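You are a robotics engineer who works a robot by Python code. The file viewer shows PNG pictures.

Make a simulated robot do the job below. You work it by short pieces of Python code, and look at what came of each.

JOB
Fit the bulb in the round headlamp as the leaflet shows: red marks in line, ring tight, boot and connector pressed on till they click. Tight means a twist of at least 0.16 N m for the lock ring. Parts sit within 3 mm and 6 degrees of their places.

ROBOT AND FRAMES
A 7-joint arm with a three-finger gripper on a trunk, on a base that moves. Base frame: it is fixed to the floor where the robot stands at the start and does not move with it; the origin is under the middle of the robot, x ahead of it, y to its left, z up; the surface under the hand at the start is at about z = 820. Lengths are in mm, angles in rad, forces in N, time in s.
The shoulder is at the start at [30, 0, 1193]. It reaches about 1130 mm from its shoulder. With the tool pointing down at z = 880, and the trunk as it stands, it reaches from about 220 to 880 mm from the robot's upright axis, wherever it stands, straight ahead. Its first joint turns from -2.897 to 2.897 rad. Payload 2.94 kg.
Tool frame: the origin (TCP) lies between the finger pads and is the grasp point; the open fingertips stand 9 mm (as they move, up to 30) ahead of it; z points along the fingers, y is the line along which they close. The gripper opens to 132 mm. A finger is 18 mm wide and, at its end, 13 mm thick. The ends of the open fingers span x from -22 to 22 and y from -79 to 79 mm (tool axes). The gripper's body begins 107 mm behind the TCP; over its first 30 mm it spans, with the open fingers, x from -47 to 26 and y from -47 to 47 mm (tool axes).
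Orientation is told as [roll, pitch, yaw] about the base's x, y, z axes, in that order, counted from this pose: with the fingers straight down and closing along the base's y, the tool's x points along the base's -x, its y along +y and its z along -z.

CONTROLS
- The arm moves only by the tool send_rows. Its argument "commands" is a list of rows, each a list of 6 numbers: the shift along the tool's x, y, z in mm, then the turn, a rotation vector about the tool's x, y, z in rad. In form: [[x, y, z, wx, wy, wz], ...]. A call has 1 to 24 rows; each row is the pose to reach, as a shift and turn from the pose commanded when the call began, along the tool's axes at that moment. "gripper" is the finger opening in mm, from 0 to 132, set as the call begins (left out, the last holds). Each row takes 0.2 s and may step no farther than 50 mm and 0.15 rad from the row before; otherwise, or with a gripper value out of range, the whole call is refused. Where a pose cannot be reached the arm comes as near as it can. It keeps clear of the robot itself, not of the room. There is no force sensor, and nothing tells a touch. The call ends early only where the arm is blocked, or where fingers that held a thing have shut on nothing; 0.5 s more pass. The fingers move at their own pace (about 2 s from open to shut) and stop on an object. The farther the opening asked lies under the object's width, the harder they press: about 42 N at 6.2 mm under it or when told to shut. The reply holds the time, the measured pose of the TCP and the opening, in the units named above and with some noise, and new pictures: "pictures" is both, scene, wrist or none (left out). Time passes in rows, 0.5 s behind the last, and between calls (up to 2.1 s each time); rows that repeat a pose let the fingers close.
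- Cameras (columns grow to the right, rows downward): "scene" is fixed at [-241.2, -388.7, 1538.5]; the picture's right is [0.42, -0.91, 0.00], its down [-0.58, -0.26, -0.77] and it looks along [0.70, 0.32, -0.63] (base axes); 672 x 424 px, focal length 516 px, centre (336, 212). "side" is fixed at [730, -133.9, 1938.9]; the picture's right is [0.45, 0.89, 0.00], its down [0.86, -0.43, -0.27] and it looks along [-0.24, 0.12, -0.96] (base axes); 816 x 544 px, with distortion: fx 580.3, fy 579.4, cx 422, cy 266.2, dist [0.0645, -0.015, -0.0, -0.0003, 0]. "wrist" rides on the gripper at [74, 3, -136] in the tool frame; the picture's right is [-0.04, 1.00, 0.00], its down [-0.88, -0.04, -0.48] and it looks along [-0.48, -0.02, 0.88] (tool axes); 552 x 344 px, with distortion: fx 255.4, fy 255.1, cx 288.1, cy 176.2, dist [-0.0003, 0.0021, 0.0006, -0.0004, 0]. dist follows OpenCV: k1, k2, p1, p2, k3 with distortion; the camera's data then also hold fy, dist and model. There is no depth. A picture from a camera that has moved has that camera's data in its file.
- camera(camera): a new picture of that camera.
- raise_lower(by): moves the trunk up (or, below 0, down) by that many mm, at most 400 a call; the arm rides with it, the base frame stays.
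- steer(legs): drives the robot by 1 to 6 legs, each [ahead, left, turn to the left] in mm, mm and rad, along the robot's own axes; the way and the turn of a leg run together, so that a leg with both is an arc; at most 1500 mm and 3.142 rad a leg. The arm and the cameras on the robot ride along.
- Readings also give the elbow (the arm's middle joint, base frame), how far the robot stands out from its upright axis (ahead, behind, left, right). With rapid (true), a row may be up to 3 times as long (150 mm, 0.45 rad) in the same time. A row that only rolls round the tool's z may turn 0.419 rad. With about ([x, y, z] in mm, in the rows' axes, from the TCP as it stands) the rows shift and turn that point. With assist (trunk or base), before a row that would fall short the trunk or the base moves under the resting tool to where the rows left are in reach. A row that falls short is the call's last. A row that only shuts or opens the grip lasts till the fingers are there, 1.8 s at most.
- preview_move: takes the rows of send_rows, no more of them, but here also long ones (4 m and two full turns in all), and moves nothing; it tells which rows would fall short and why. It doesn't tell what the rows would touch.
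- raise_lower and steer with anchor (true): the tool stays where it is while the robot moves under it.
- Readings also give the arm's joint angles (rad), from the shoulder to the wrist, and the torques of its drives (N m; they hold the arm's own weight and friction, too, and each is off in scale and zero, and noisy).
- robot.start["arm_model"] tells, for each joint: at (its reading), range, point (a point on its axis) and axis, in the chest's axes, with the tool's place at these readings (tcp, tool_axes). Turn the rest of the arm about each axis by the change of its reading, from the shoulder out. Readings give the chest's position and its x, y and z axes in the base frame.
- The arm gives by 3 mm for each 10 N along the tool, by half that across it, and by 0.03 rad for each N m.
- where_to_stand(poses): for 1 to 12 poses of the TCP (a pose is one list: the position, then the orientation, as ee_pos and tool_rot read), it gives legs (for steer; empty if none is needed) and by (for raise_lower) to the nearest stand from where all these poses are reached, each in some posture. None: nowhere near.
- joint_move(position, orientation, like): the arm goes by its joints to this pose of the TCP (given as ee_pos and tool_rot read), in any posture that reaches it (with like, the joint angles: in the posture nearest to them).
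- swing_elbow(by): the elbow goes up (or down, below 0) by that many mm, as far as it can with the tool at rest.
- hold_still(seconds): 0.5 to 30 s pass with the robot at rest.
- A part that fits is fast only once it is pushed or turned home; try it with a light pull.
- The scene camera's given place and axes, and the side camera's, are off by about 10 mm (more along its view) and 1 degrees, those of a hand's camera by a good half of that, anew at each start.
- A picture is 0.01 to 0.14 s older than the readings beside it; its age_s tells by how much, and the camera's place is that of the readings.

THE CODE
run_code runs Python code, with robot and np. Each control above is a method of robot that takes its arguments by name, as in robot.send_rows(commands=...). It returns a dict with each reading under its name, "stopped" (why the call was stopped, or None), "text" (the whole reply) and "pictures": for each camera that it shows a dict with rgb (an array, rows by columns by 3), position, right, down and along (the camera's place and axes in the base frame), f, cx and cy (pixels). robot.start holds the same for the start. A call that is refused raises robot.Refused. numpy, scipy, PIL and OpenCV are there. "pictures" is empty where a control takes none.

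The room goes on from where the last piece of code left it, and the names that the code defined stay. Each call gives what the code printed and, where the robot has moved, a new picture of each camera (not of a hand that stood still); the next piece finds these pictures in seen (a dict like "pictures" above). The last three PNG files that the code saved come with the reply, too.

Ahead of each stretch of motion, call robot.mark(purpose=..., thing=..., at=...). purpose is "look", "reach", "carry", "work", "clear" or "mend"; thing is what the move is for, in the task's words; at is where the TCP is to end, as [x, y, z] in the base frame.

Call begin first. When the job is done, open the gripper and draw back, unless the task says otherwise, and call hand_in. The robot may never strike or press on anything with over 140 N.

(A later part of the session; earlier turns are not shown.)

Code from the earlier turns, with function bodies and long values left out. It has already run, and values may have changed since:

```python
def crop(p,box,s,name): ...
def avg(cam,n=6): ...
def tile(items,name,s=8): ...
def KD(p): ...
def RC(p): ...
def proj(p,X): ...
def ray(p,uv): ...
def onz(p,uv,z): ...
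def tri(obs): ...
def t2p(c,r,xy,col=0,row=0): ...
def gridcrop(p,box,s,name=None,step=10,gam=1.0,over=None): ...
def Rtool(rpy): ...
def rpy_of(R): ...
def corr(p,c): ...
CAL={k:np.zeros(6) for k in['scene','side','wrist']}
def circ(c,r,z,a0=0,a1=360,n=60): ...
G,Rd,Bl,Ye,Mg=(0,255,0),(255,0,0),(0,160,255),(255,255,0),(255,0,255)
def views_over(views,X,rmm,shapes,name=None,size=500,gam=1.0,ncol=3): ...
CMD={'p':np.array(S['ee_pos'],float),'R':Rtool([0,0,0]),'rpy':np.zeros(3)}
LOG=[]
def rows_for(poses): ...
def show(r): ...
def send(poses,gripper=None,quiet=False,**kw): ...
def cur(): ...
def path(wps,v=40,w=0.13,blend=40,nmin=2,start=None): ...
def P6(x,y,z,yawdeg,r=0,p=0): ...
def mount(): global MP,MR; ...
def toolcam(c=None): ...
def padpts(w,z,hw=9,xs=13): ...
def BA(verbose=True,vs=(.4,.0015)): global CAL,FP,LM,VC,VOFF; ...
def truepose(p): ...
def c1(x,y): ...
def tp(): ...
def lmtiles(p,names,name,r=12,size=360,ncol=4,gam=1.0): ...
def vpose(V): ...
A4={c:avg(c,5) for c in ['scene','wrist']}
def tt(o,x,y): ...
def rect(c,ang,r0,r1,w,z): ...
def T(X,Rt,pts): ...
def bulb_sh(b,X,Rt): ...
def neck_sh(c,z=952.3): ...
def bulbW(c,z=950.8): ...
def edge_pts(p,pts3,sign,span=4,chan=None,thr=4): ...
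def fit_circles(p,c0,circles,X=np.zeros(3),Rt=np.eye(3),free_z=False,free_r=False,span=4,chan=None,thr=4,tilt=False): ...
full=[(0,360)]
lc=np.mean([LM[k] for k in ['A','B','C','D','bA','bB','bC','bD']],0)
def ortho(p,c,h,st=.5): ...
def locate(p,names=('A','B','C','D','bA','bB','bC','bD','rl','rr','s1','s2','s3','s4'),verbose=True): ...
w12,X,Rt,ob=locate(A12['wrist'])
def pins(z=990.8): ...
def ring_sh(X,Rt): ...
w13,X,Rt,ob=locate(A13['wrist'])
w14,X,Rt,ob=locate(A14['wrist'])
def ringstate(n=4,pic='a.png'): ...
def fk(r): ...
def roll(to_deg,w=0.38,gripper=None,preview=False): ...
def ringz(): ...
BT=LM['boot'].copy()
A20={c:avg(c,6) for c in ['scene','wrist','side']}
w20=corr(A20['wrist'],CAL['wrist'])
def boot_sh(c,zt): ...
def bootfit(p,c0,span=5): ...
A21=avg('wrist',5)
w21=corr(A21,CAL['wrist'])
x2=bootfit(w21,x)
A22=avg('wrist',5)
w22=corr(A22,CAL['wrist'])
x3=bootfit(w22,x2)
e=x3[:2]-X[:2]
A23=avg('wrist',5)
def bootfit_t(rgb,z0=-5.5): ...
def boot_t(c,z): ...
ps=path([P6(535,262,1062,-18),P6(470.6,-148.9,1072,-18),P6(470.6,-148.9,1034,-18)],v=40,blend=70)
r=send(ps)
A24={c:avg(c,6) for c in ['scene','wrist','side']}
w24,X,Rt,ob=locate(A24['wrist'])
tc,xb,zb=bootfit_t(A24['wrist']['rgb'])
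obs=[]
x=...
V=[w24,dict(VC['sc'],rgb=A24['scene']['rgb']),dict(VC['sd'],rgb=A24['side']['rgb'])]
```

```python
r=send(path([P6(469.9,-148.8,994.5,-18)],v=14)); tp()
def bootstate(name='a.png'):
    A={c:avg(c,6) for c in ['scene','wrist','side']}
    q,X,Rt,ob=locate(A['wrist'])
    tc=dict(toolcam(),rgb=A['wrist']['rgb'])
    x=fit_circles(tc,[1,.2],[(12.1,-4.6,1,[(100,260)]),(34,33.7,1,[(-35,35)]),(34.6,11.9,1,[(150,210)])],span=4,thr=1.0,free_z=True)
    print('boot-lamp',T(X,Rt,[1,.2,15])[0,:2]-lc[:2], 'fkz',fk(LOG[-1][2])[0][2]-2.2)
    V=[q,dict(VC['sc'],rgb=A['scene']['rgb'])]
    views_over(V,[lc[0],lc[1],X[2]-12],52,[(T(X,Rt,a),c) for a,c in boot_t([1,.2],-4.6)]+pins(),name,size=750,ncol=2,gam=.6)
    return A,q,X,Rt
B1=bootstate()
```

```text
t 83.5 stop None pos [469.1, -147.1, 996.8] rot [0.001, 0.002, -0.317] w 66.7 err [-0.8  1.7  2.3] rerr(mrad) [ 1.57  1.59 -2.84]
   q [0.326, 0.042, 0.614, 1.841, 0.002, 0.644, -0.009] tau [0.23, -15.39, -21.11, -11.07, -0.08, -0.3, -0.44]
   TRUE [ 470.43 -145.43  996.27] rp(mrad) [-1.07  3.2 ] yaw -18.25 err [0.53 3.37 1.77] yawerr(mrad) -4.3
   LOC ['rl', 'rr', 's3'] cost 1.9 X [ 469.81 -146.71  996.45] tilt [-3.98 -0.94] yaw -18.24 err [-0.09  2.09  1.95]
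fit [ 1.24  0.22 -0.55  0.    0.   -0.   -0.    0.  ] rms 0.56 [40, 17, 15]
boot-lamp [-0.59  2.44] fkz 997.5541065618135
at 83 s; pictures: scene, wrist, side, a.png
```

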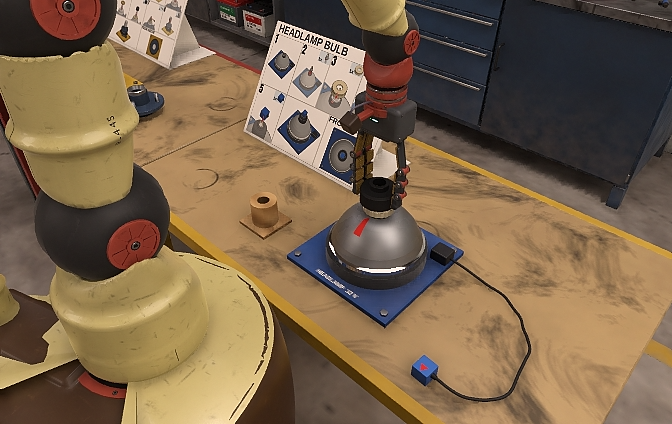

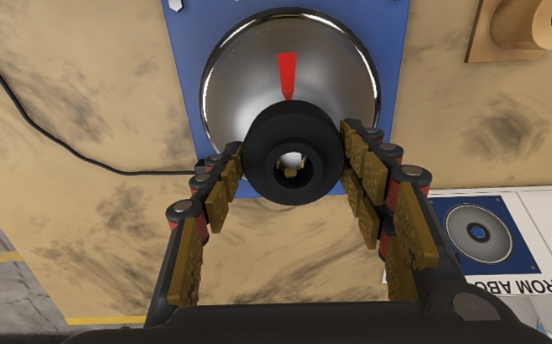

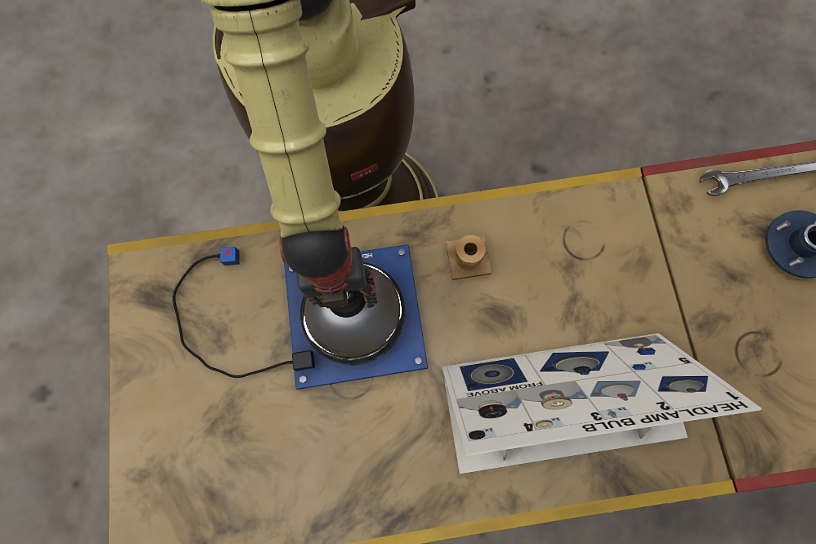

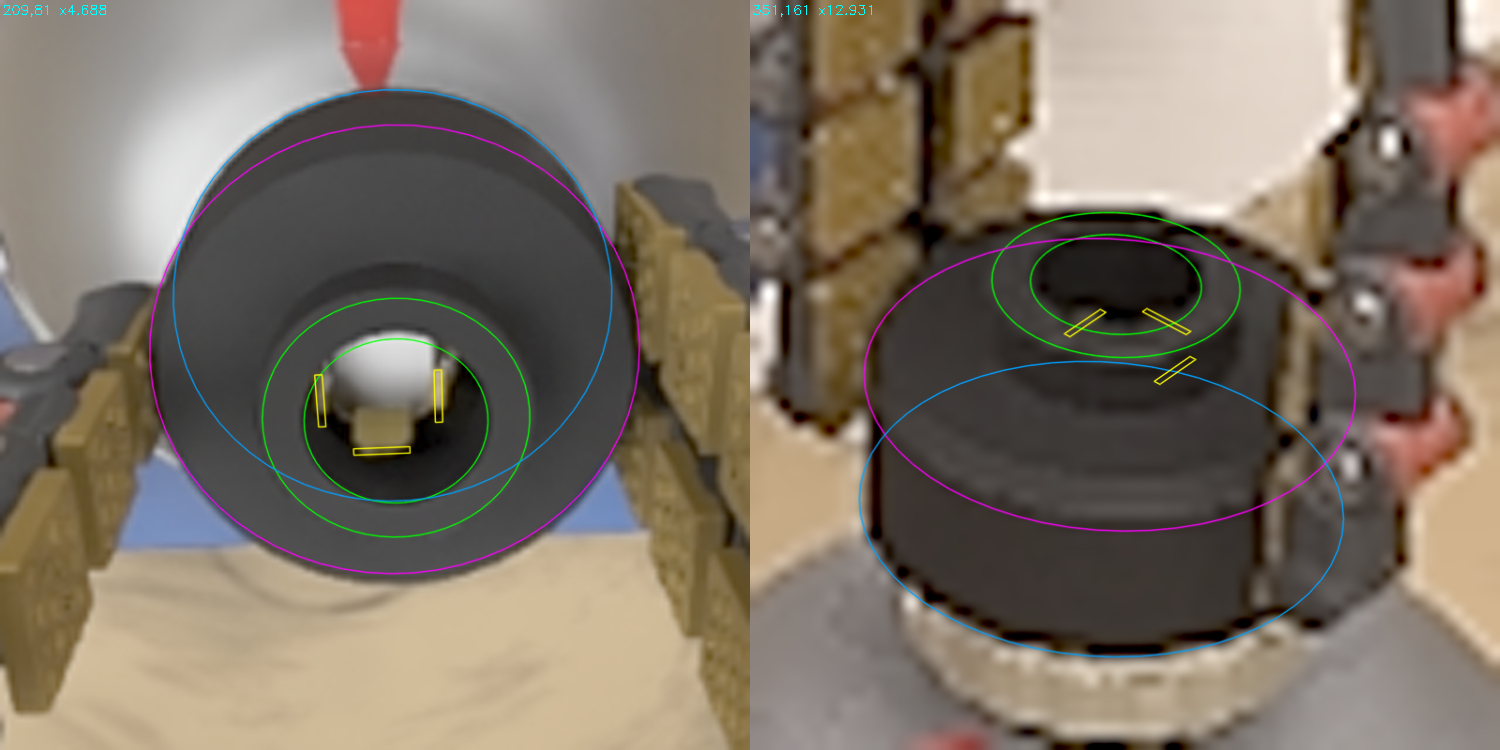

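```python
r=send([P6(470.2,-149.9,993.5,-18),P6(470.2,-149.9,992,-18),P6(470.2,-149.9,989,-18),P6(470.2,-149.9,985,-18),P6(470.2,-149.9,981.5,-18),P6(470.2,-149.9,980,-18)]); tp()
B2=bootstate()
```

```text
t 84.9 stop None pos [470.1, -150.1, 981.4] rot [0.001, 0.002, -0.317] w 66.7 err [-0.1 -0.2  1.4] rerr(mrad) [ 1.57  1.59 -2.84]
   q [0.33, 0.063, 0.628, 1.834, 0.002, 0.614, -0.014] tau [-0.21, -16.6, -21.54, -10.19, -0.05, -0.26, -0.43]
   TRUE [ 471.03 -148.82  981.96] rp(mrad) [0.95 4.58] yaw -18.25 err [0.83 1.08 1.96] yawerr(mrad) -4.4
   LOC ['rl', 'rr', 's3'] cost 1.0 X [ 470.52 -149.17  981.88] tilt [-4.97  1.83] yaw -18.24 err [0.32 0.73 1.88]
fit [ 1.25  0.23 -0.67  0.    0.   -0.   -0.    0.  ] rms 0.57 [40, 17, 15]
boot-lamp [0.09 0.03] fkz 983.3704639315084
at 85 s; pictures: scene, wrist, side, a.png
```

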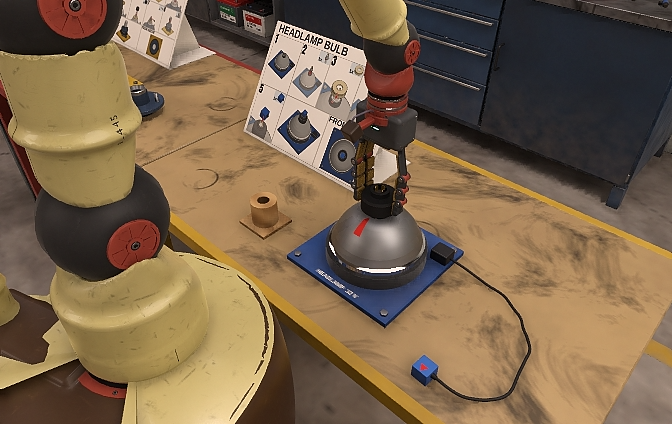

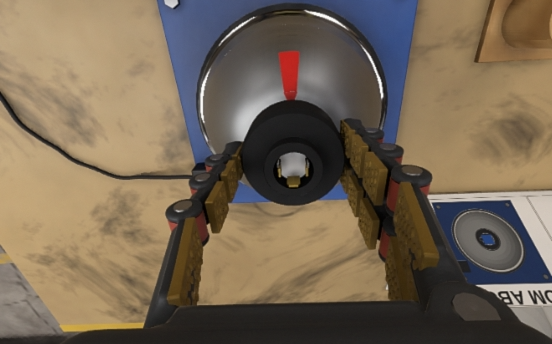

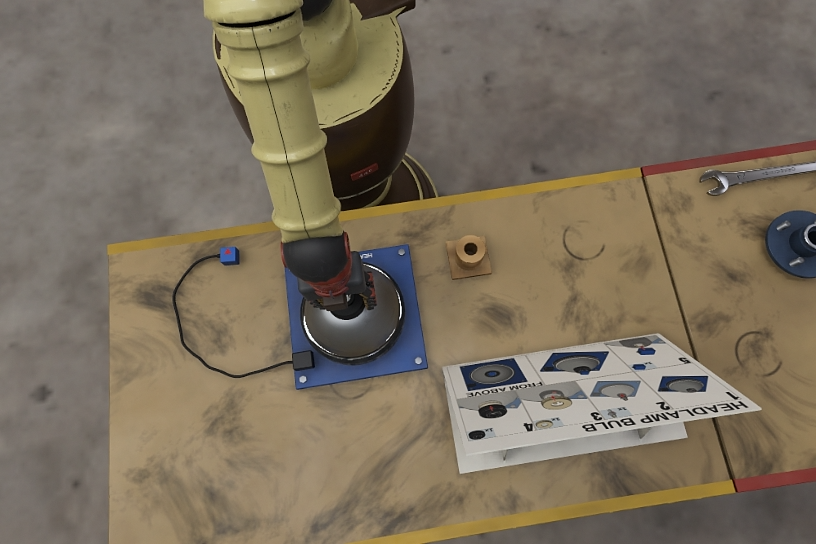

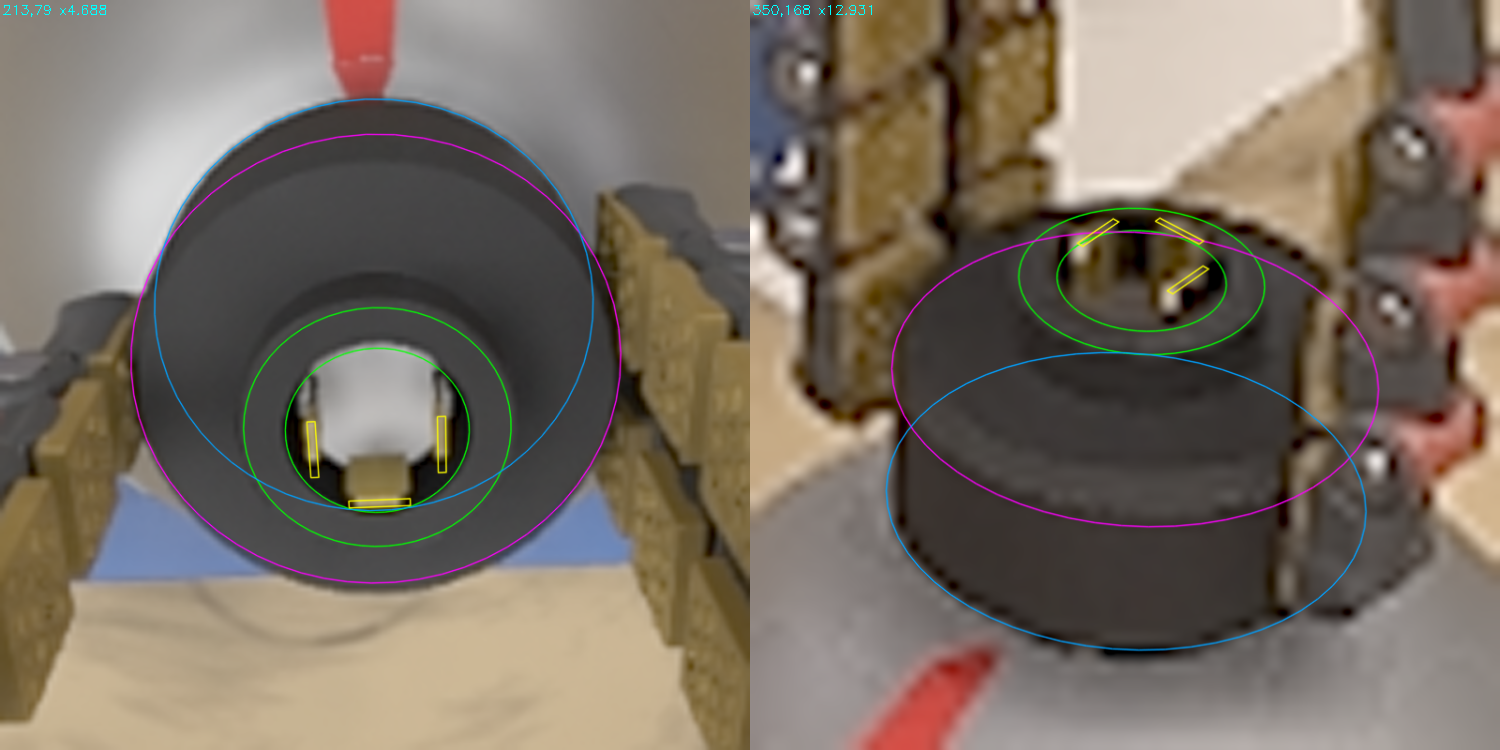

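```python
robot.mark(purpose='work',thing='boot',at=[470,-149,969])
tau0=np.array(r['joint torques'])
def force(r,t0):
    J=fk(r)[2]; dt=np.array(r['joint torques'])-t0
    W=1/np.array([.5,.8,.6,.6,.15,.15,.05])
    A=np.vstack([J*W[:,None],np.c_[np.zeros((3,3)),np.eye(3)/.2]])
    F=np.linalg.lstsq(A,np.r_[dt*W,0,0,0],rcond=None)[0]; print('   force by hand',F); return F
r=send(path([P6(470.0,-149.7,958,-18)],v=4)); tp(); force(r,tau0)
B3=bootstate()
```

```text
t 86.7 stop None pos [469.6, -149.1, 972.0] rot [0.002, 0.001, -0.317] w 66.7 err [-0.4  0.6 14. ] rerr(mrad) [ 2.21  0.33 -2.84]
   q [0.33, 0.089, 0.639, 1.819, 0.003, 0.597, -0.016] tau [-2.41, -6.27, -11.05, -5.02, 0.24, -2.69, -0.37]
   TRUE [ 468.86 -149.36  973.15] rp(mrad) [-0.05  3.38] yaw -18.22 err [-1.14  0.34 15.15] yawerr(mrad) -3.8
   force by hand [  8.22   0.92 -30.85  -0.24  -0.18  -0.04]
   LOC ['rl', 'rr', 's3'] cost 1.9 X [ 470.06 -149.15  972.82] tilt [-2.26  0.66] yaw -18.19 err [ 0.06  0.55 14.82]
fit [ 1.32  0.25 -1.1   0.   -0.   -0.   -0.    0.  ] rms 0.67 [39, 17, 15]
boot-lamp [-0.32  0.03] fkz 970.9105376764338
at 87 s; pictures: scene, wrist, side, a.png
```

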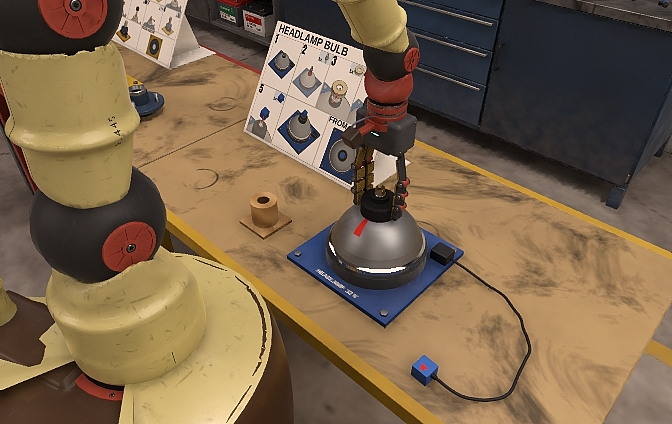

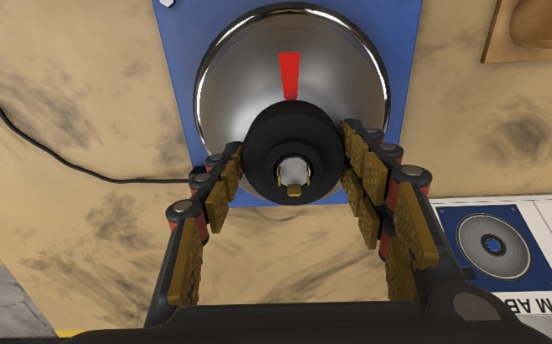

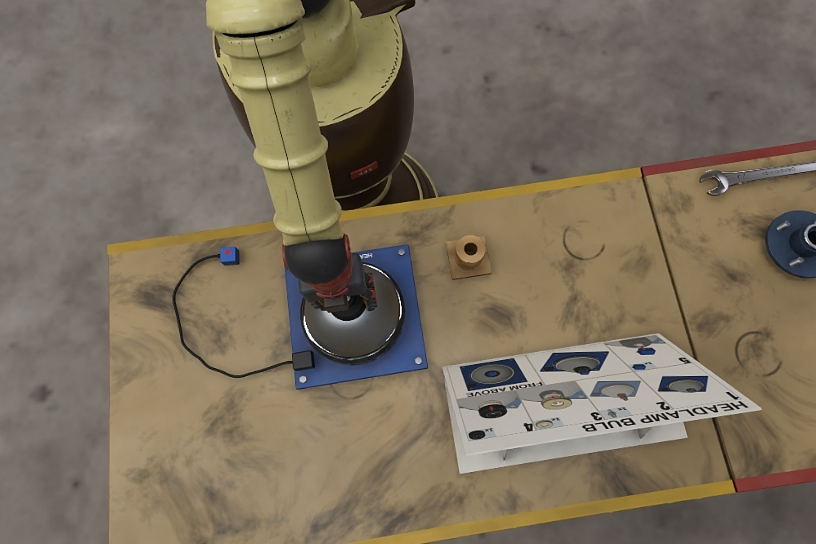

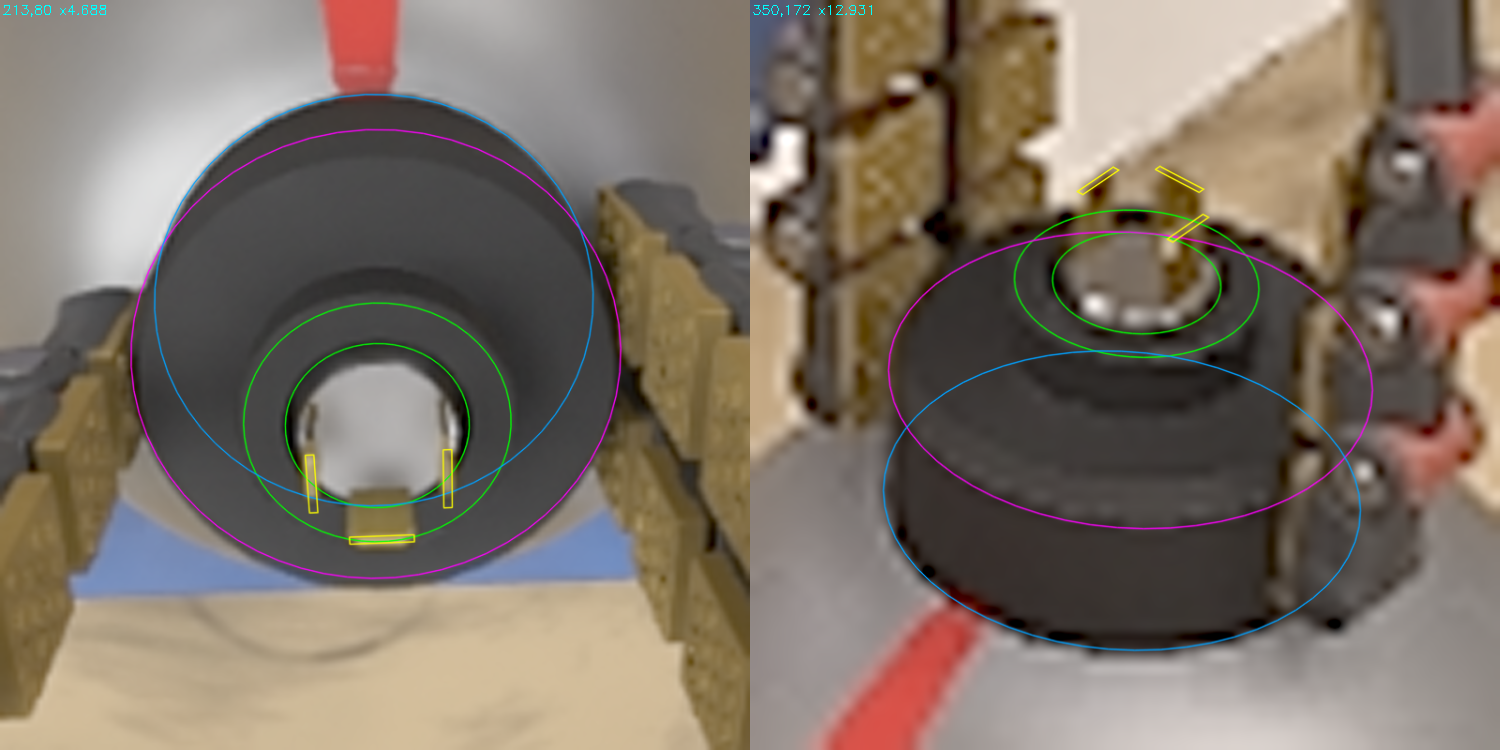

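```python
r=send(path([P6(470.0,-149.5,974.3,-18)],v=6)); tp(); force(r,tau0)
B4=bootstate()
tile([(B[0]['wrist'],(293,170),35) for B in(B2,B3,B4)]+[(B[0]['scene'],(379,205),25) for B in(B2,B3,B4)],'b.png')
```

```text
t 88.2 stop None pos [469.2, -149.2, 976.9] rot [0.001, 0.001, -0.317] w 66.7 err [-0.8  0.3  2.6] rerr(mrad) [ 1.26  0.64 -2.84]
   q [0.33, 0.068, 0.635, 1.834, 0.002, 0.602, -0.014] tau [-0.68, -15.79, -21.31, -10.62, -0.16, -0.23, -0.4]
   TRUE [ 469.22 -147.54  977.99] rp(mrad) [-2.3   2.99] yaw -18.2 err [-0.78  1.96  3.69] yawerr(mrad) -3.5
   force by hand [ 0.4   0.12 -0.69 -0.07  0.1  -0.02]
   LOC ['rl', 'rr', 's3'] cost 1.3 X [ 469.55 -148.53  978.18] tilt [-3.08 -2.16] yaw -18.19 err [-0.45  0.97  3.88]
fit [ 1.58  0.05 -2.44  0.    0.   -0.    0.    0.  ] rms 0.66 [37, 17, 15]
boot-lamp [-0.85  0.6 ] fkz 978.3046999718866
at 88 s; pictures: scene, wrist, side, a.png, b.png
```

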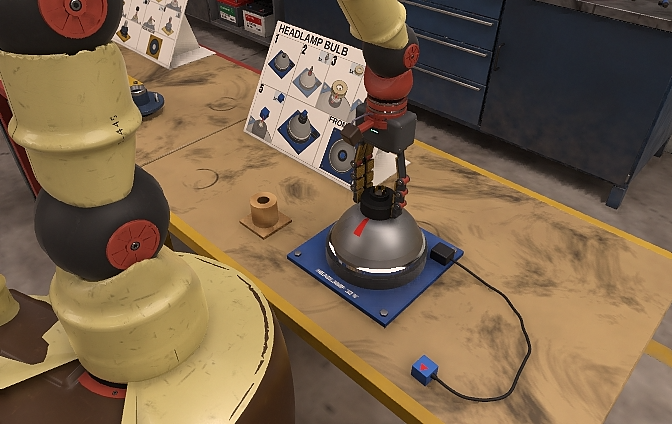

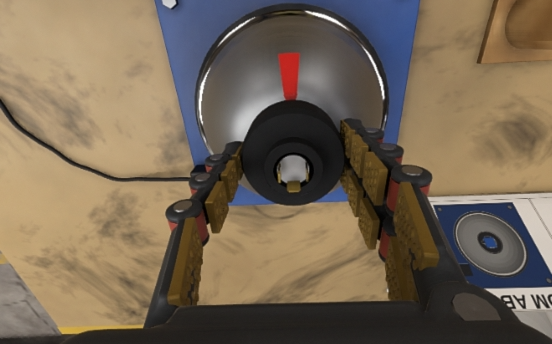

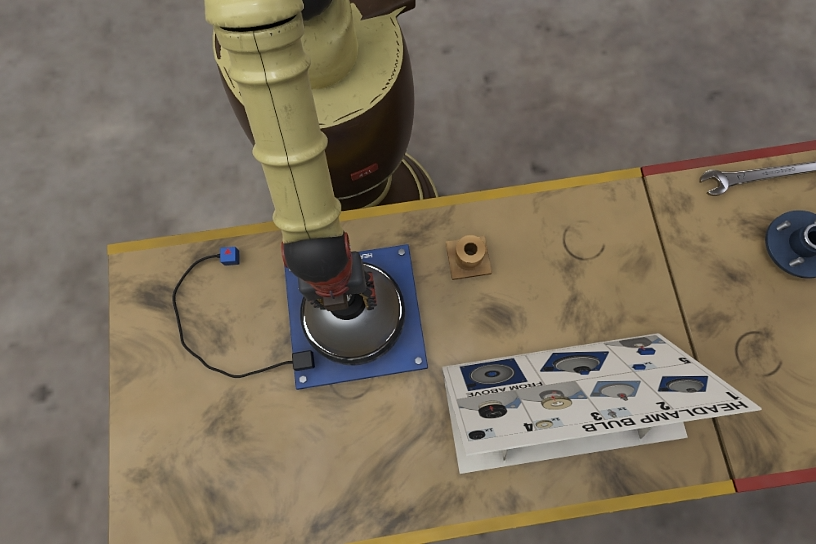

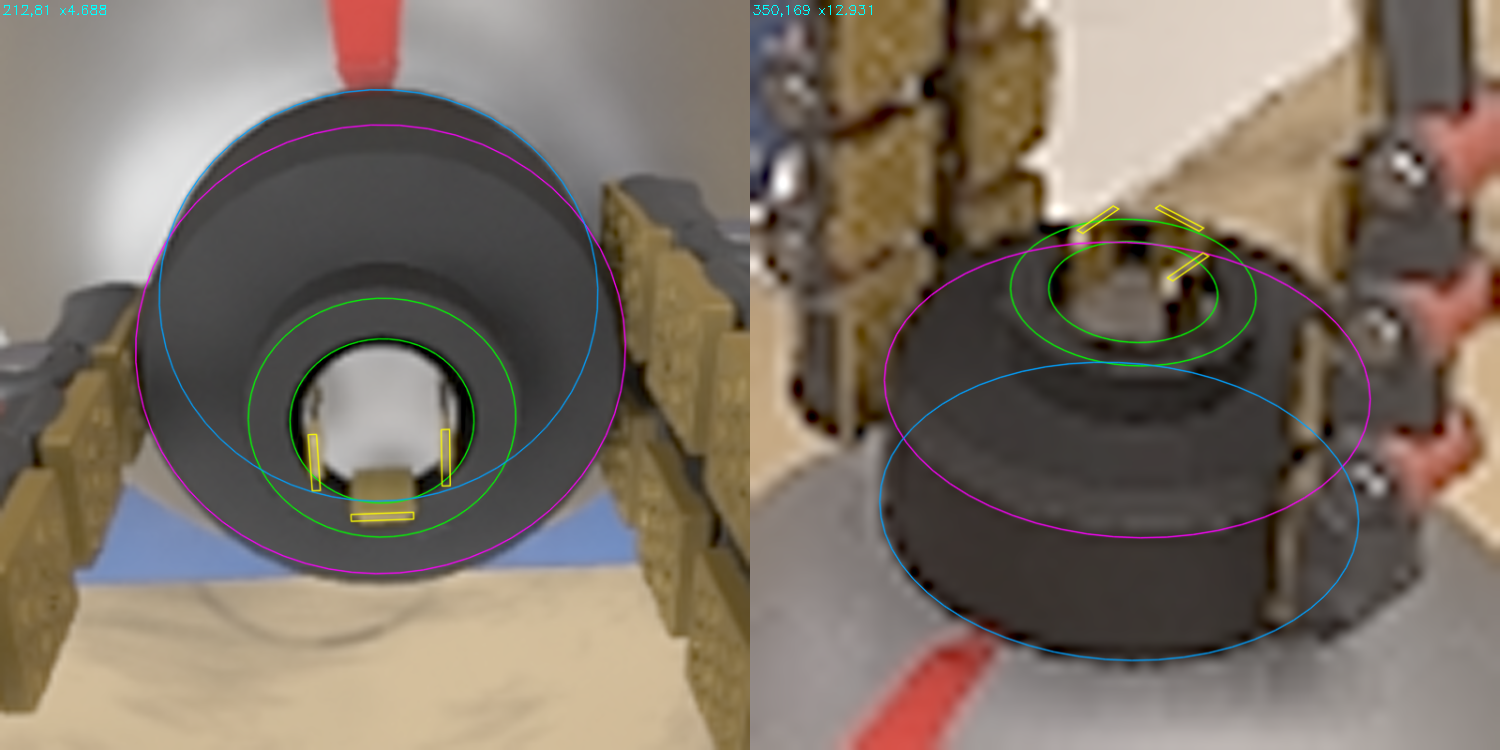

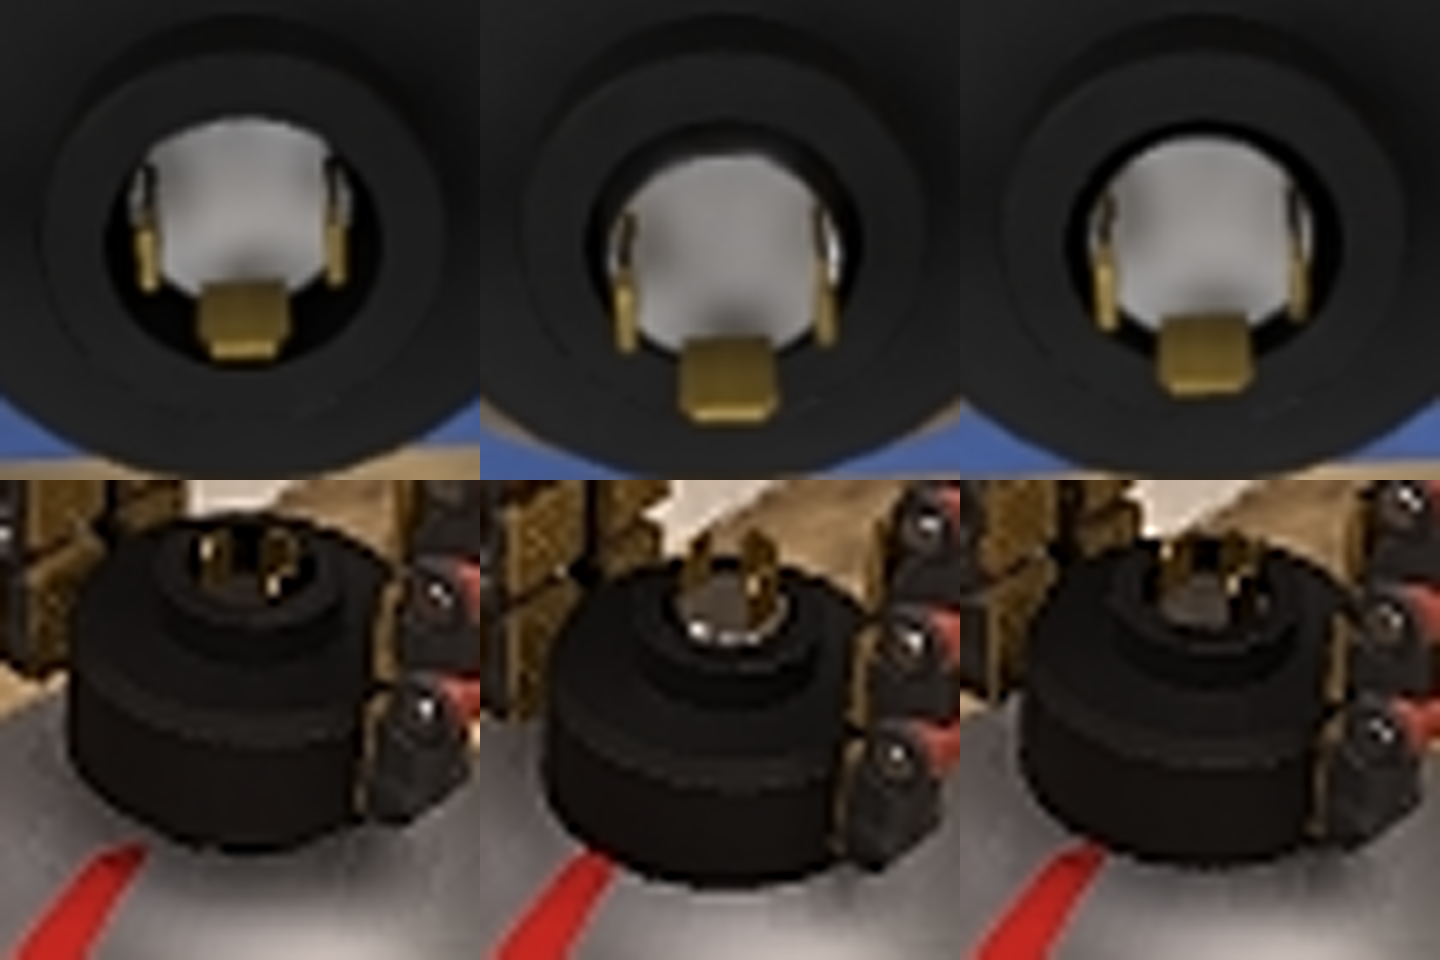

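```python
tc=dict(toolcam(),rgb=A24['wrist']['rgb'])
x=fit_circles(tc,[1,.2],[(12.1,-4.6,-1,[(-60,60)]),(12.1,-4.6,1,[(100,260)])],span=3,thr=1.0,free_r=True)
for z in (7,9,11,13):
    x=fit_circles(tc,[1,.2],[(12.1,z,-1,[(125,235)])],span=5,thr=2.0)
sh=[(circ([1.4,.2],12.2,-4.6),G),(circ([1.4,.2],12.2,9),Ye),(circ([1.4,.2],12.2,12),Rd)]
views_over([tc],[0,0,0],22,sh,'a.png',size=800,ncol=1,gam=.5)
gridcrop(A20['scene'],(240,95,325,160),14,'b.png',step=0)
# best views of the leaflet
gridcrop(A4['wrist']['rgb'][::-1,::-1],(0,30,180,190),7,'c.png',step=0);
```

```text
fit [ 0.97  0.23 -0.    0.    0.    0.23 -0.08] rms 0.1 [30, 40]
fit [ 1.84  0.26  0.    0.    0.   -0.  ] rms 0.15 [27]
fit [ 0.72  0.27 -0.   -0.    0.    0.  ] rms 0.14 [27]
fit [-0.38  0.26 -0.   -0.    0.    0.  ] rms 0.16 [27]
fit [-1.49  0.26 -0.   -0.    0.    0.  ] rms 0.16 [27]
at 88 s; pictures: a.png, b.png, c.png
```

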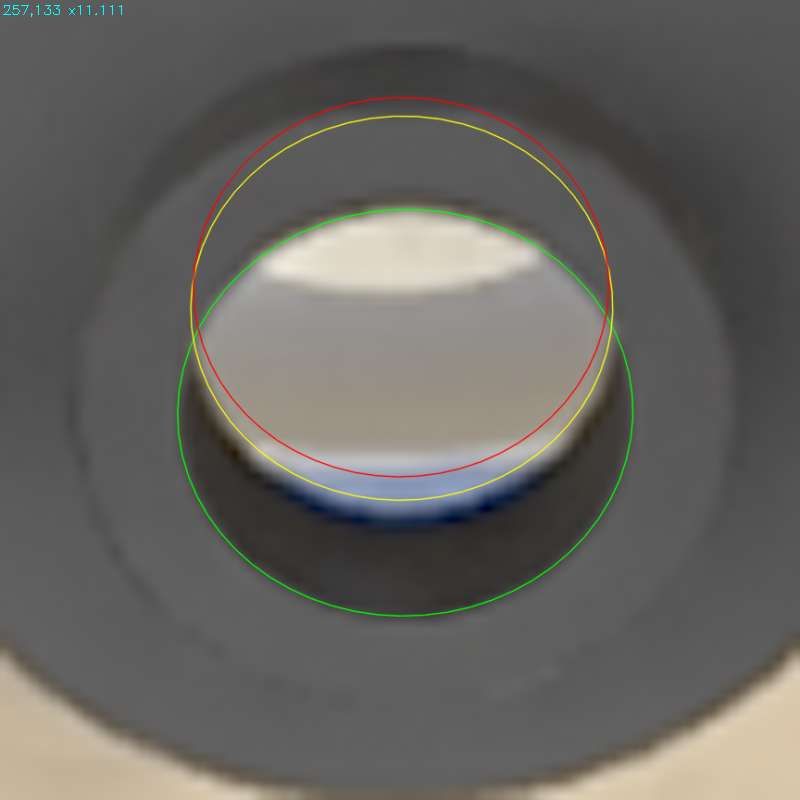

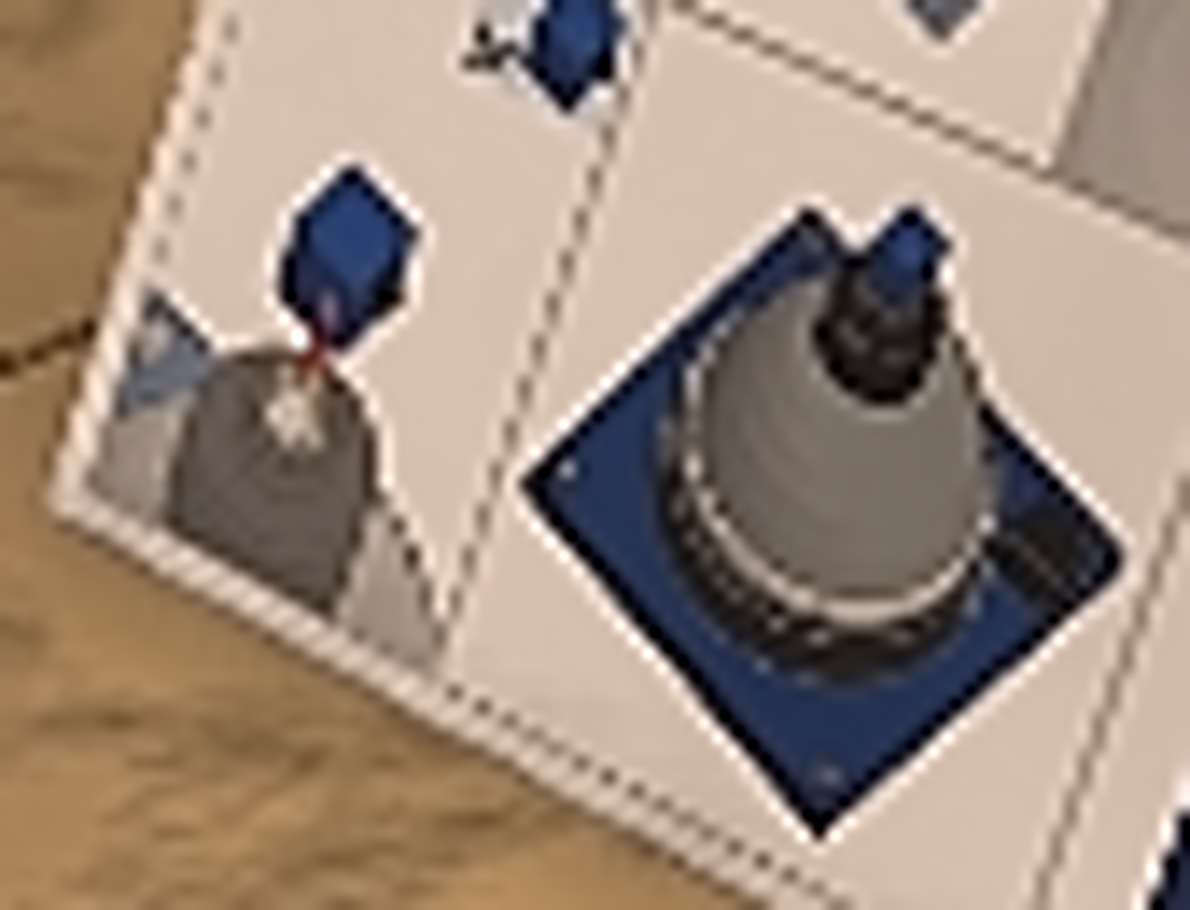

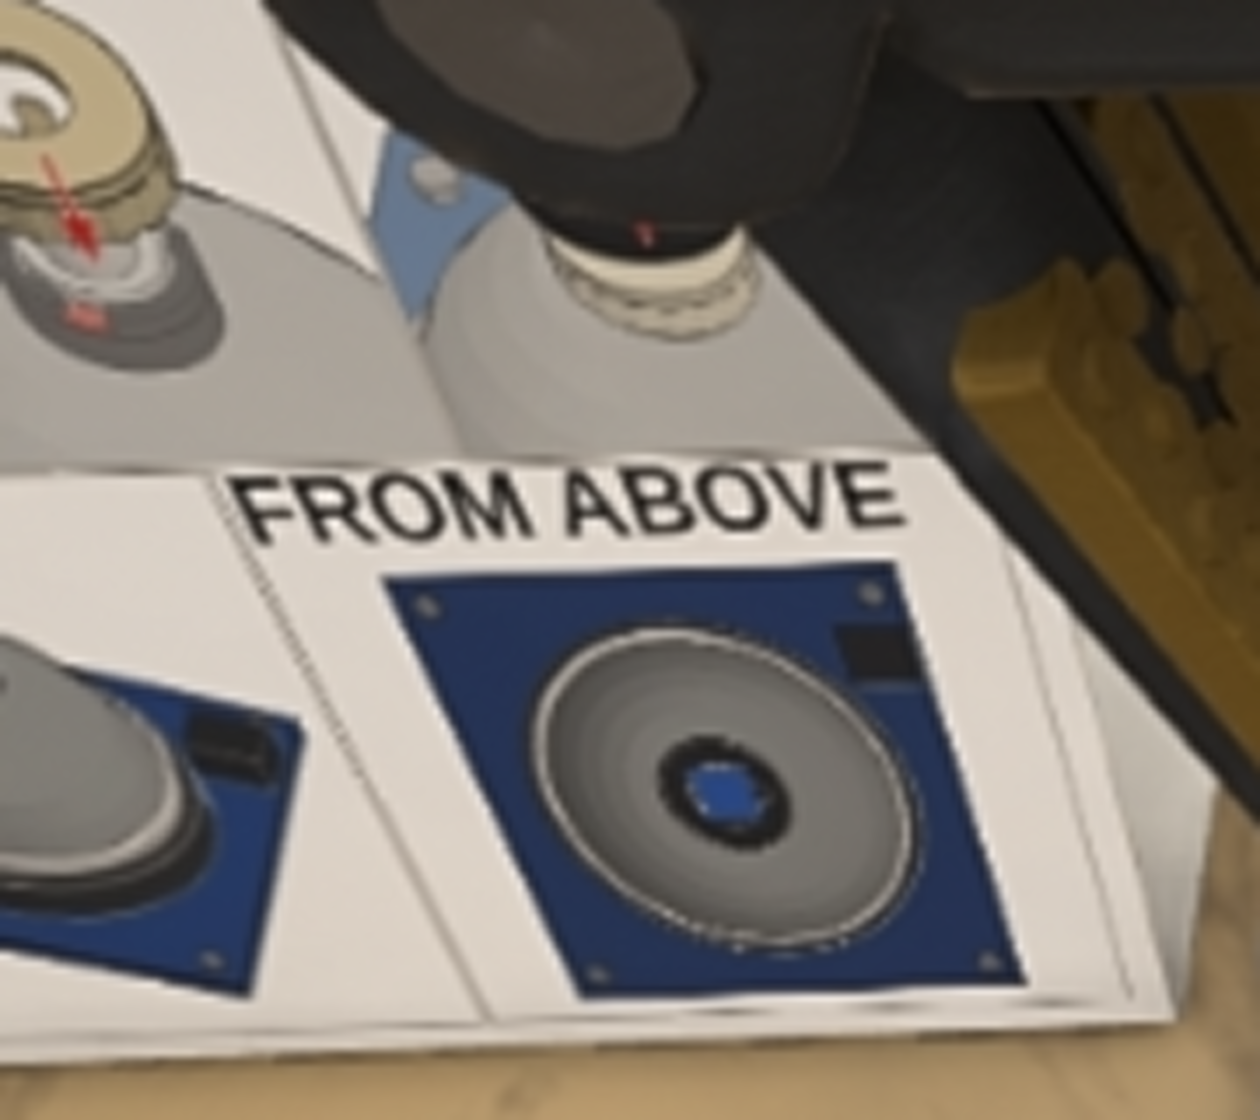

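```python
robot.mark(purpose='work',thing='boot',at=[470,-149,970])
ps=path([P6(470.2,-149.8,1004,-18)],v=12)
ps+=path([P6(470.2,-149.9,980,-18)],v=8,start=ps[-1])
r=send(ps); tp(); force(r,tau0)
B5=bootstate()
e=T(B5[2],B5[3],[1,.2,15])[0,:2]-lc[:2]
if np.linalg.norm(e)<1.5 and r['ee_pos'][2]<984:
    r=send(path([P6(469.6,-149.7,960,-18)],v=4)); tp(); force(r,tau0)
    B6=bootstate()
    tile([(B[0]['wrist'],(293,170),35) for B in(B5,B3,B6)]+[(B[0]['scene'],(379,205),25) for B in(B5,B3,B6)],'b.png')
```

```text
t 90.6 stop None pos [471.4, -150.3, 982.0] rot [0.001, 0.002, -0.317] w 66.7 err [ 1.2 -0.4  2. ] rerr(mrad) [ 1.57  1.59 -2.84]
   q [0.332, 0.063, 0.628, 1.834, 0.002, 0.616, -0.016] tau [-1.0, -15.76, -21.05, -10.52, -0.12, -0.25, -0.36]
   TRUE [ 470.59 -149.82  982.81] rp(mrad) [-0.39  5.39] yaw -18.22 err [0.39 0.08 2.81] yawerr(mrad) -3.8
   force by hand [ 0.57  0.55 -1.11 -0.11  0.1  -0.05]
   LOC ['rl', 'rr', 's3'] cost 0.4 X [ 470.51 -150.06  982.74] tilt [-5.22  0.89] yaw -18.25 err [ 0.31 -0.16  2.74]
fit [ 1.25  0.28 -0.56  0.   -0.   -0.   -0.    0.  ] rms 0.58 [40, 17, 15]
boot-lamp [ 0.09 -0.88] fkz 983.5156211519306
t 92.4 stop None pos [470.0, -150.4, 971.6] rot [0.002, 0.001, -0.317] w 66.7 err [ 0.4 -0.7 11.6] rerr(mrad) [ 2.21  0.33 -2.84]
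   q [0.33, 0.087, 0.639, 1.822, 0.003, 0.597, -0.016] tau [-0.04, -7.37, -12.28, -5.43, -0.09, -2.0, -0.43]
   TRUE [ 470.83 -149.49  971.42] rp(mrad) [0.42 3.75] yaw -18.23 err [ 1.23  0.21 11.42] yawerr(mrad) -4.0
   force by hand [  4.93  -1.99 -26.06  -0.05  -0.17  -0.  ]
   LOC ['rl', 'rr', 's3'] cost 1.0 X [ 470.25 -149.24  971.71] tilt [-3.79  2.68] yaw -18.24 err [ 0.65  0.46 11.71]
fit [ 1.28  0.2  -0.88  0.    0.   -0.   -0.    0.  ] rms 0.7 [40, 17, 15]
boot-lamp [-0.15 -0.04] fkz 971.5843900931678
at 92 s; pictures: scene, wrist, side, a.png, b.png
```

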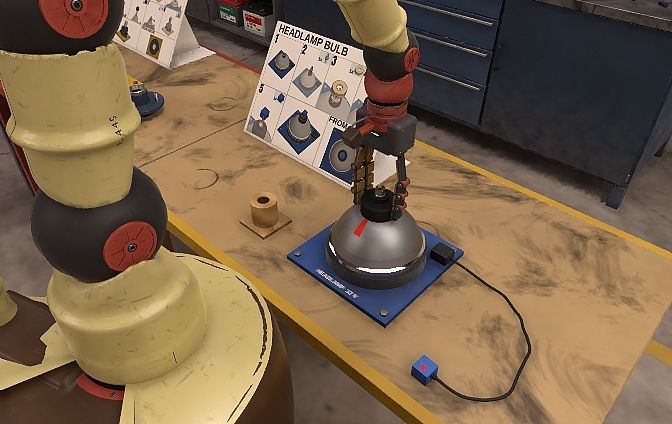

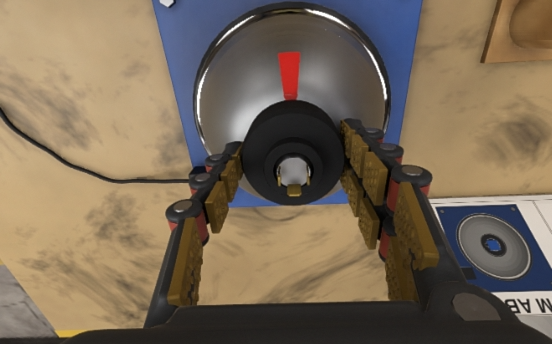

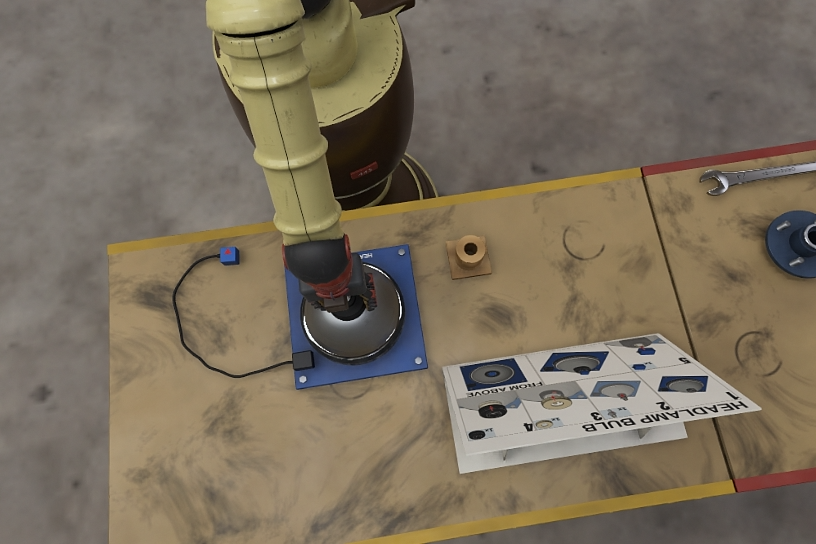

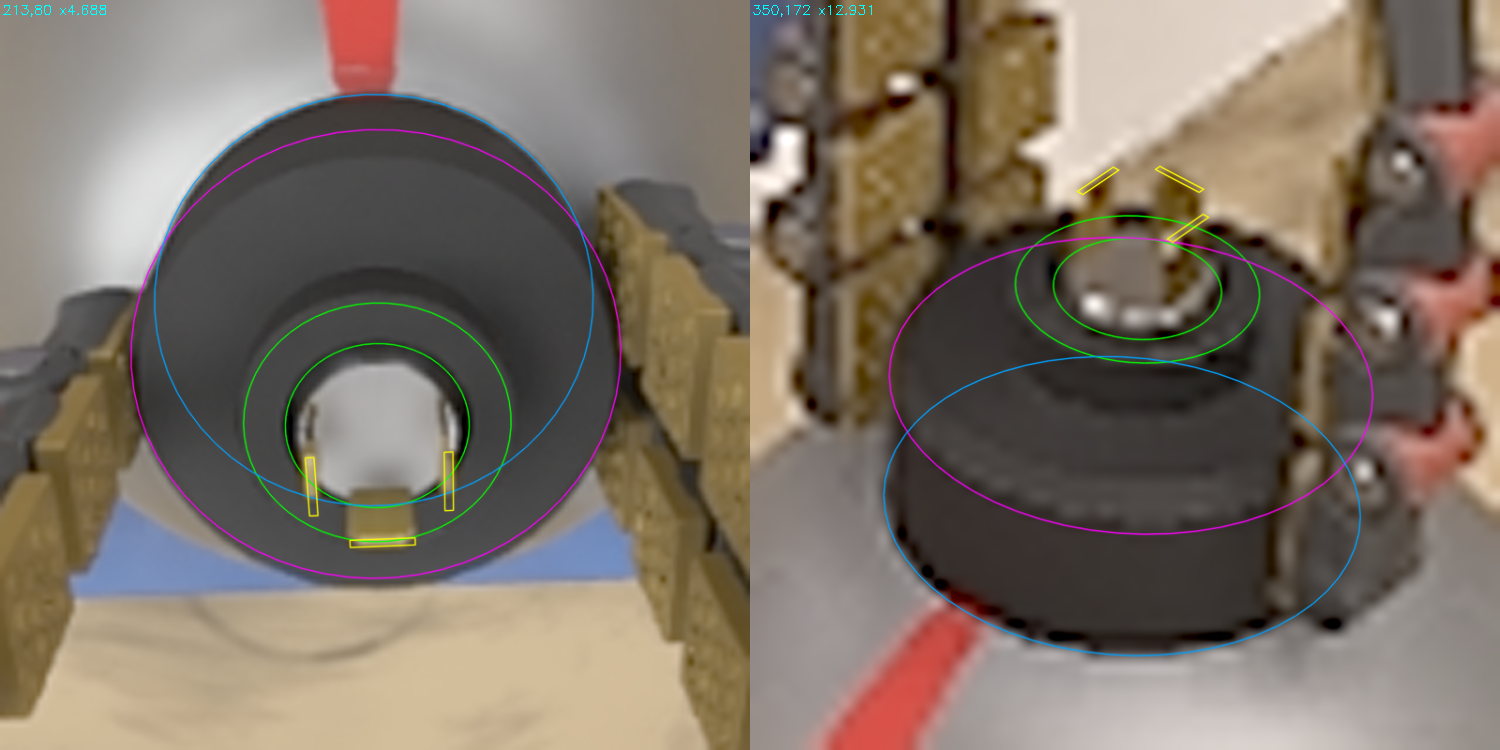

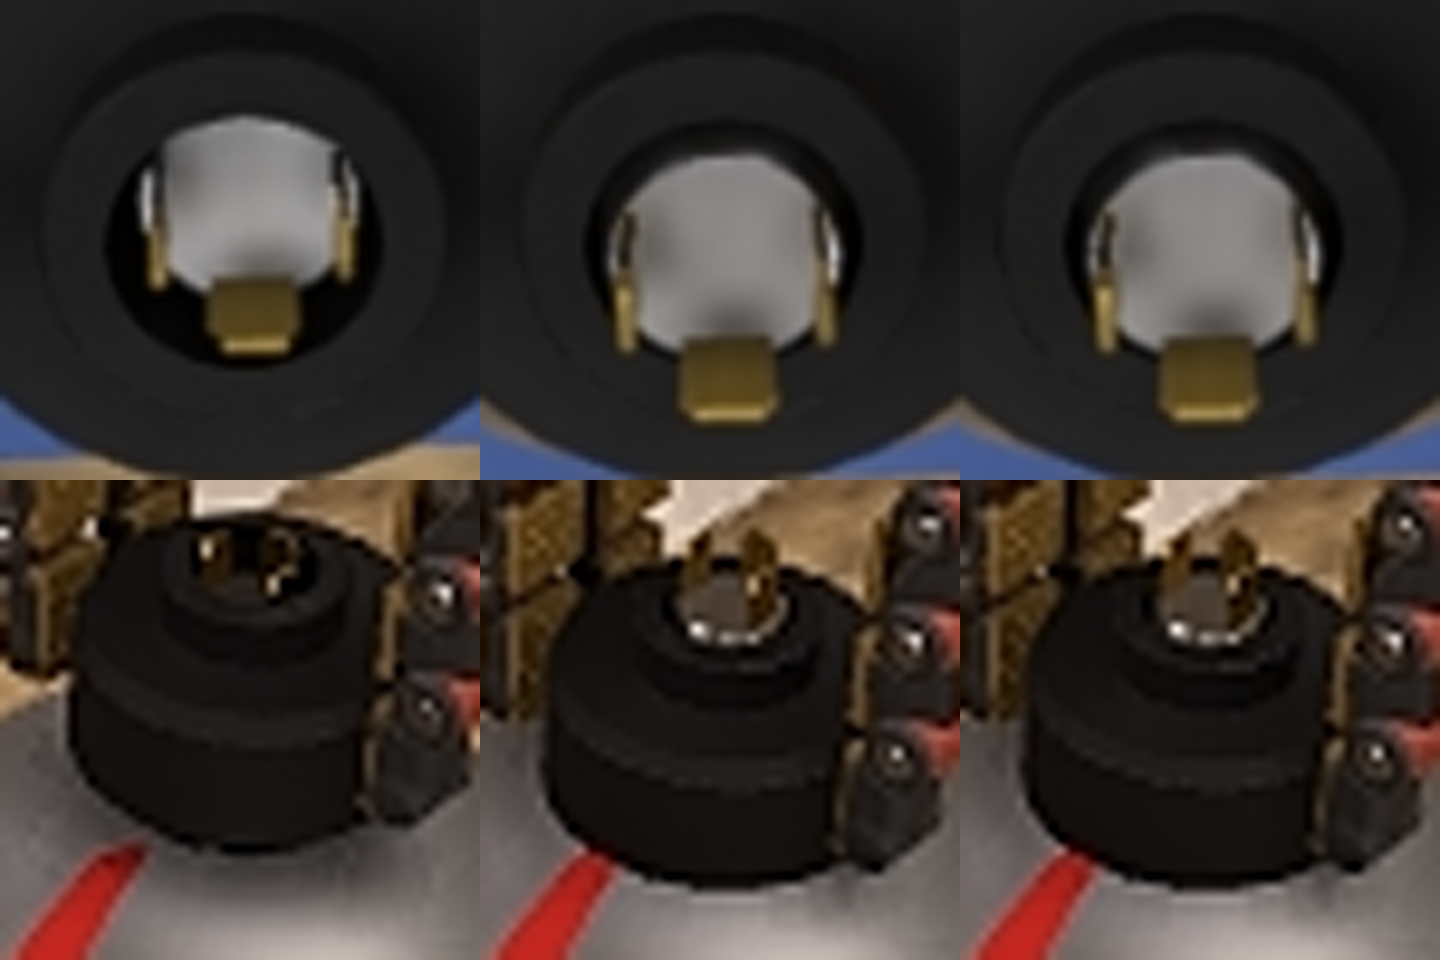

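```python
r=send(path([P6(469.0,-149.4,950.5,-18)],v=4)); tp(); force(r,tau0)
B7=bootstate()
tile([(B[0]['wrist'],(293,170),35) for B in(B3,B6,B7)]+[(B[0]['scene'],(379,205),25) for B in(B3,B6,B7)],'b.png')
```

```text
t 93.9 stop None pos [470.0, -149.2, 966.7] rot [0.0, -0.001, -0.314] w 66.7 err [ 1.   0.2 16.2] rerr(mrad) [-0.31 -0.95  0.16]
   q [0.33, 0.094, 0.644, 1.819, 0.002, 0.583, -0.017] tau [-0.97, -3.9, -8.36, -2.09, -0.06, -1.27, -0.41]
   TRUE [ 470.39 -149.64  966.73] rp(mrad) [0.12 2.37] yaw -18.02 err [ 1.39 -0.24 16.23] yawerr(mrad) -0.4
   force by hand [  2.79   0.05 -32.33  -0.15  -0.16  -0.01]
   LOC ['rl', 'rr', 's3'] cost 0.7 X [ 471.04 -149.52  966.63] tilt [-1.29  0.73] yaw -18.06 err [ 2.04 -0.12 16.13]
fit [ 2.3   0.17 -6.76  0.    0.   -0.   -0.    0.  ] rms 0.67 [40, 17, 15]
boot-lamp [ 0.67 -0.34] fkz 967.0756030781674
at 94 s; pictures: scene, wrist, side, a.png, b.png
```

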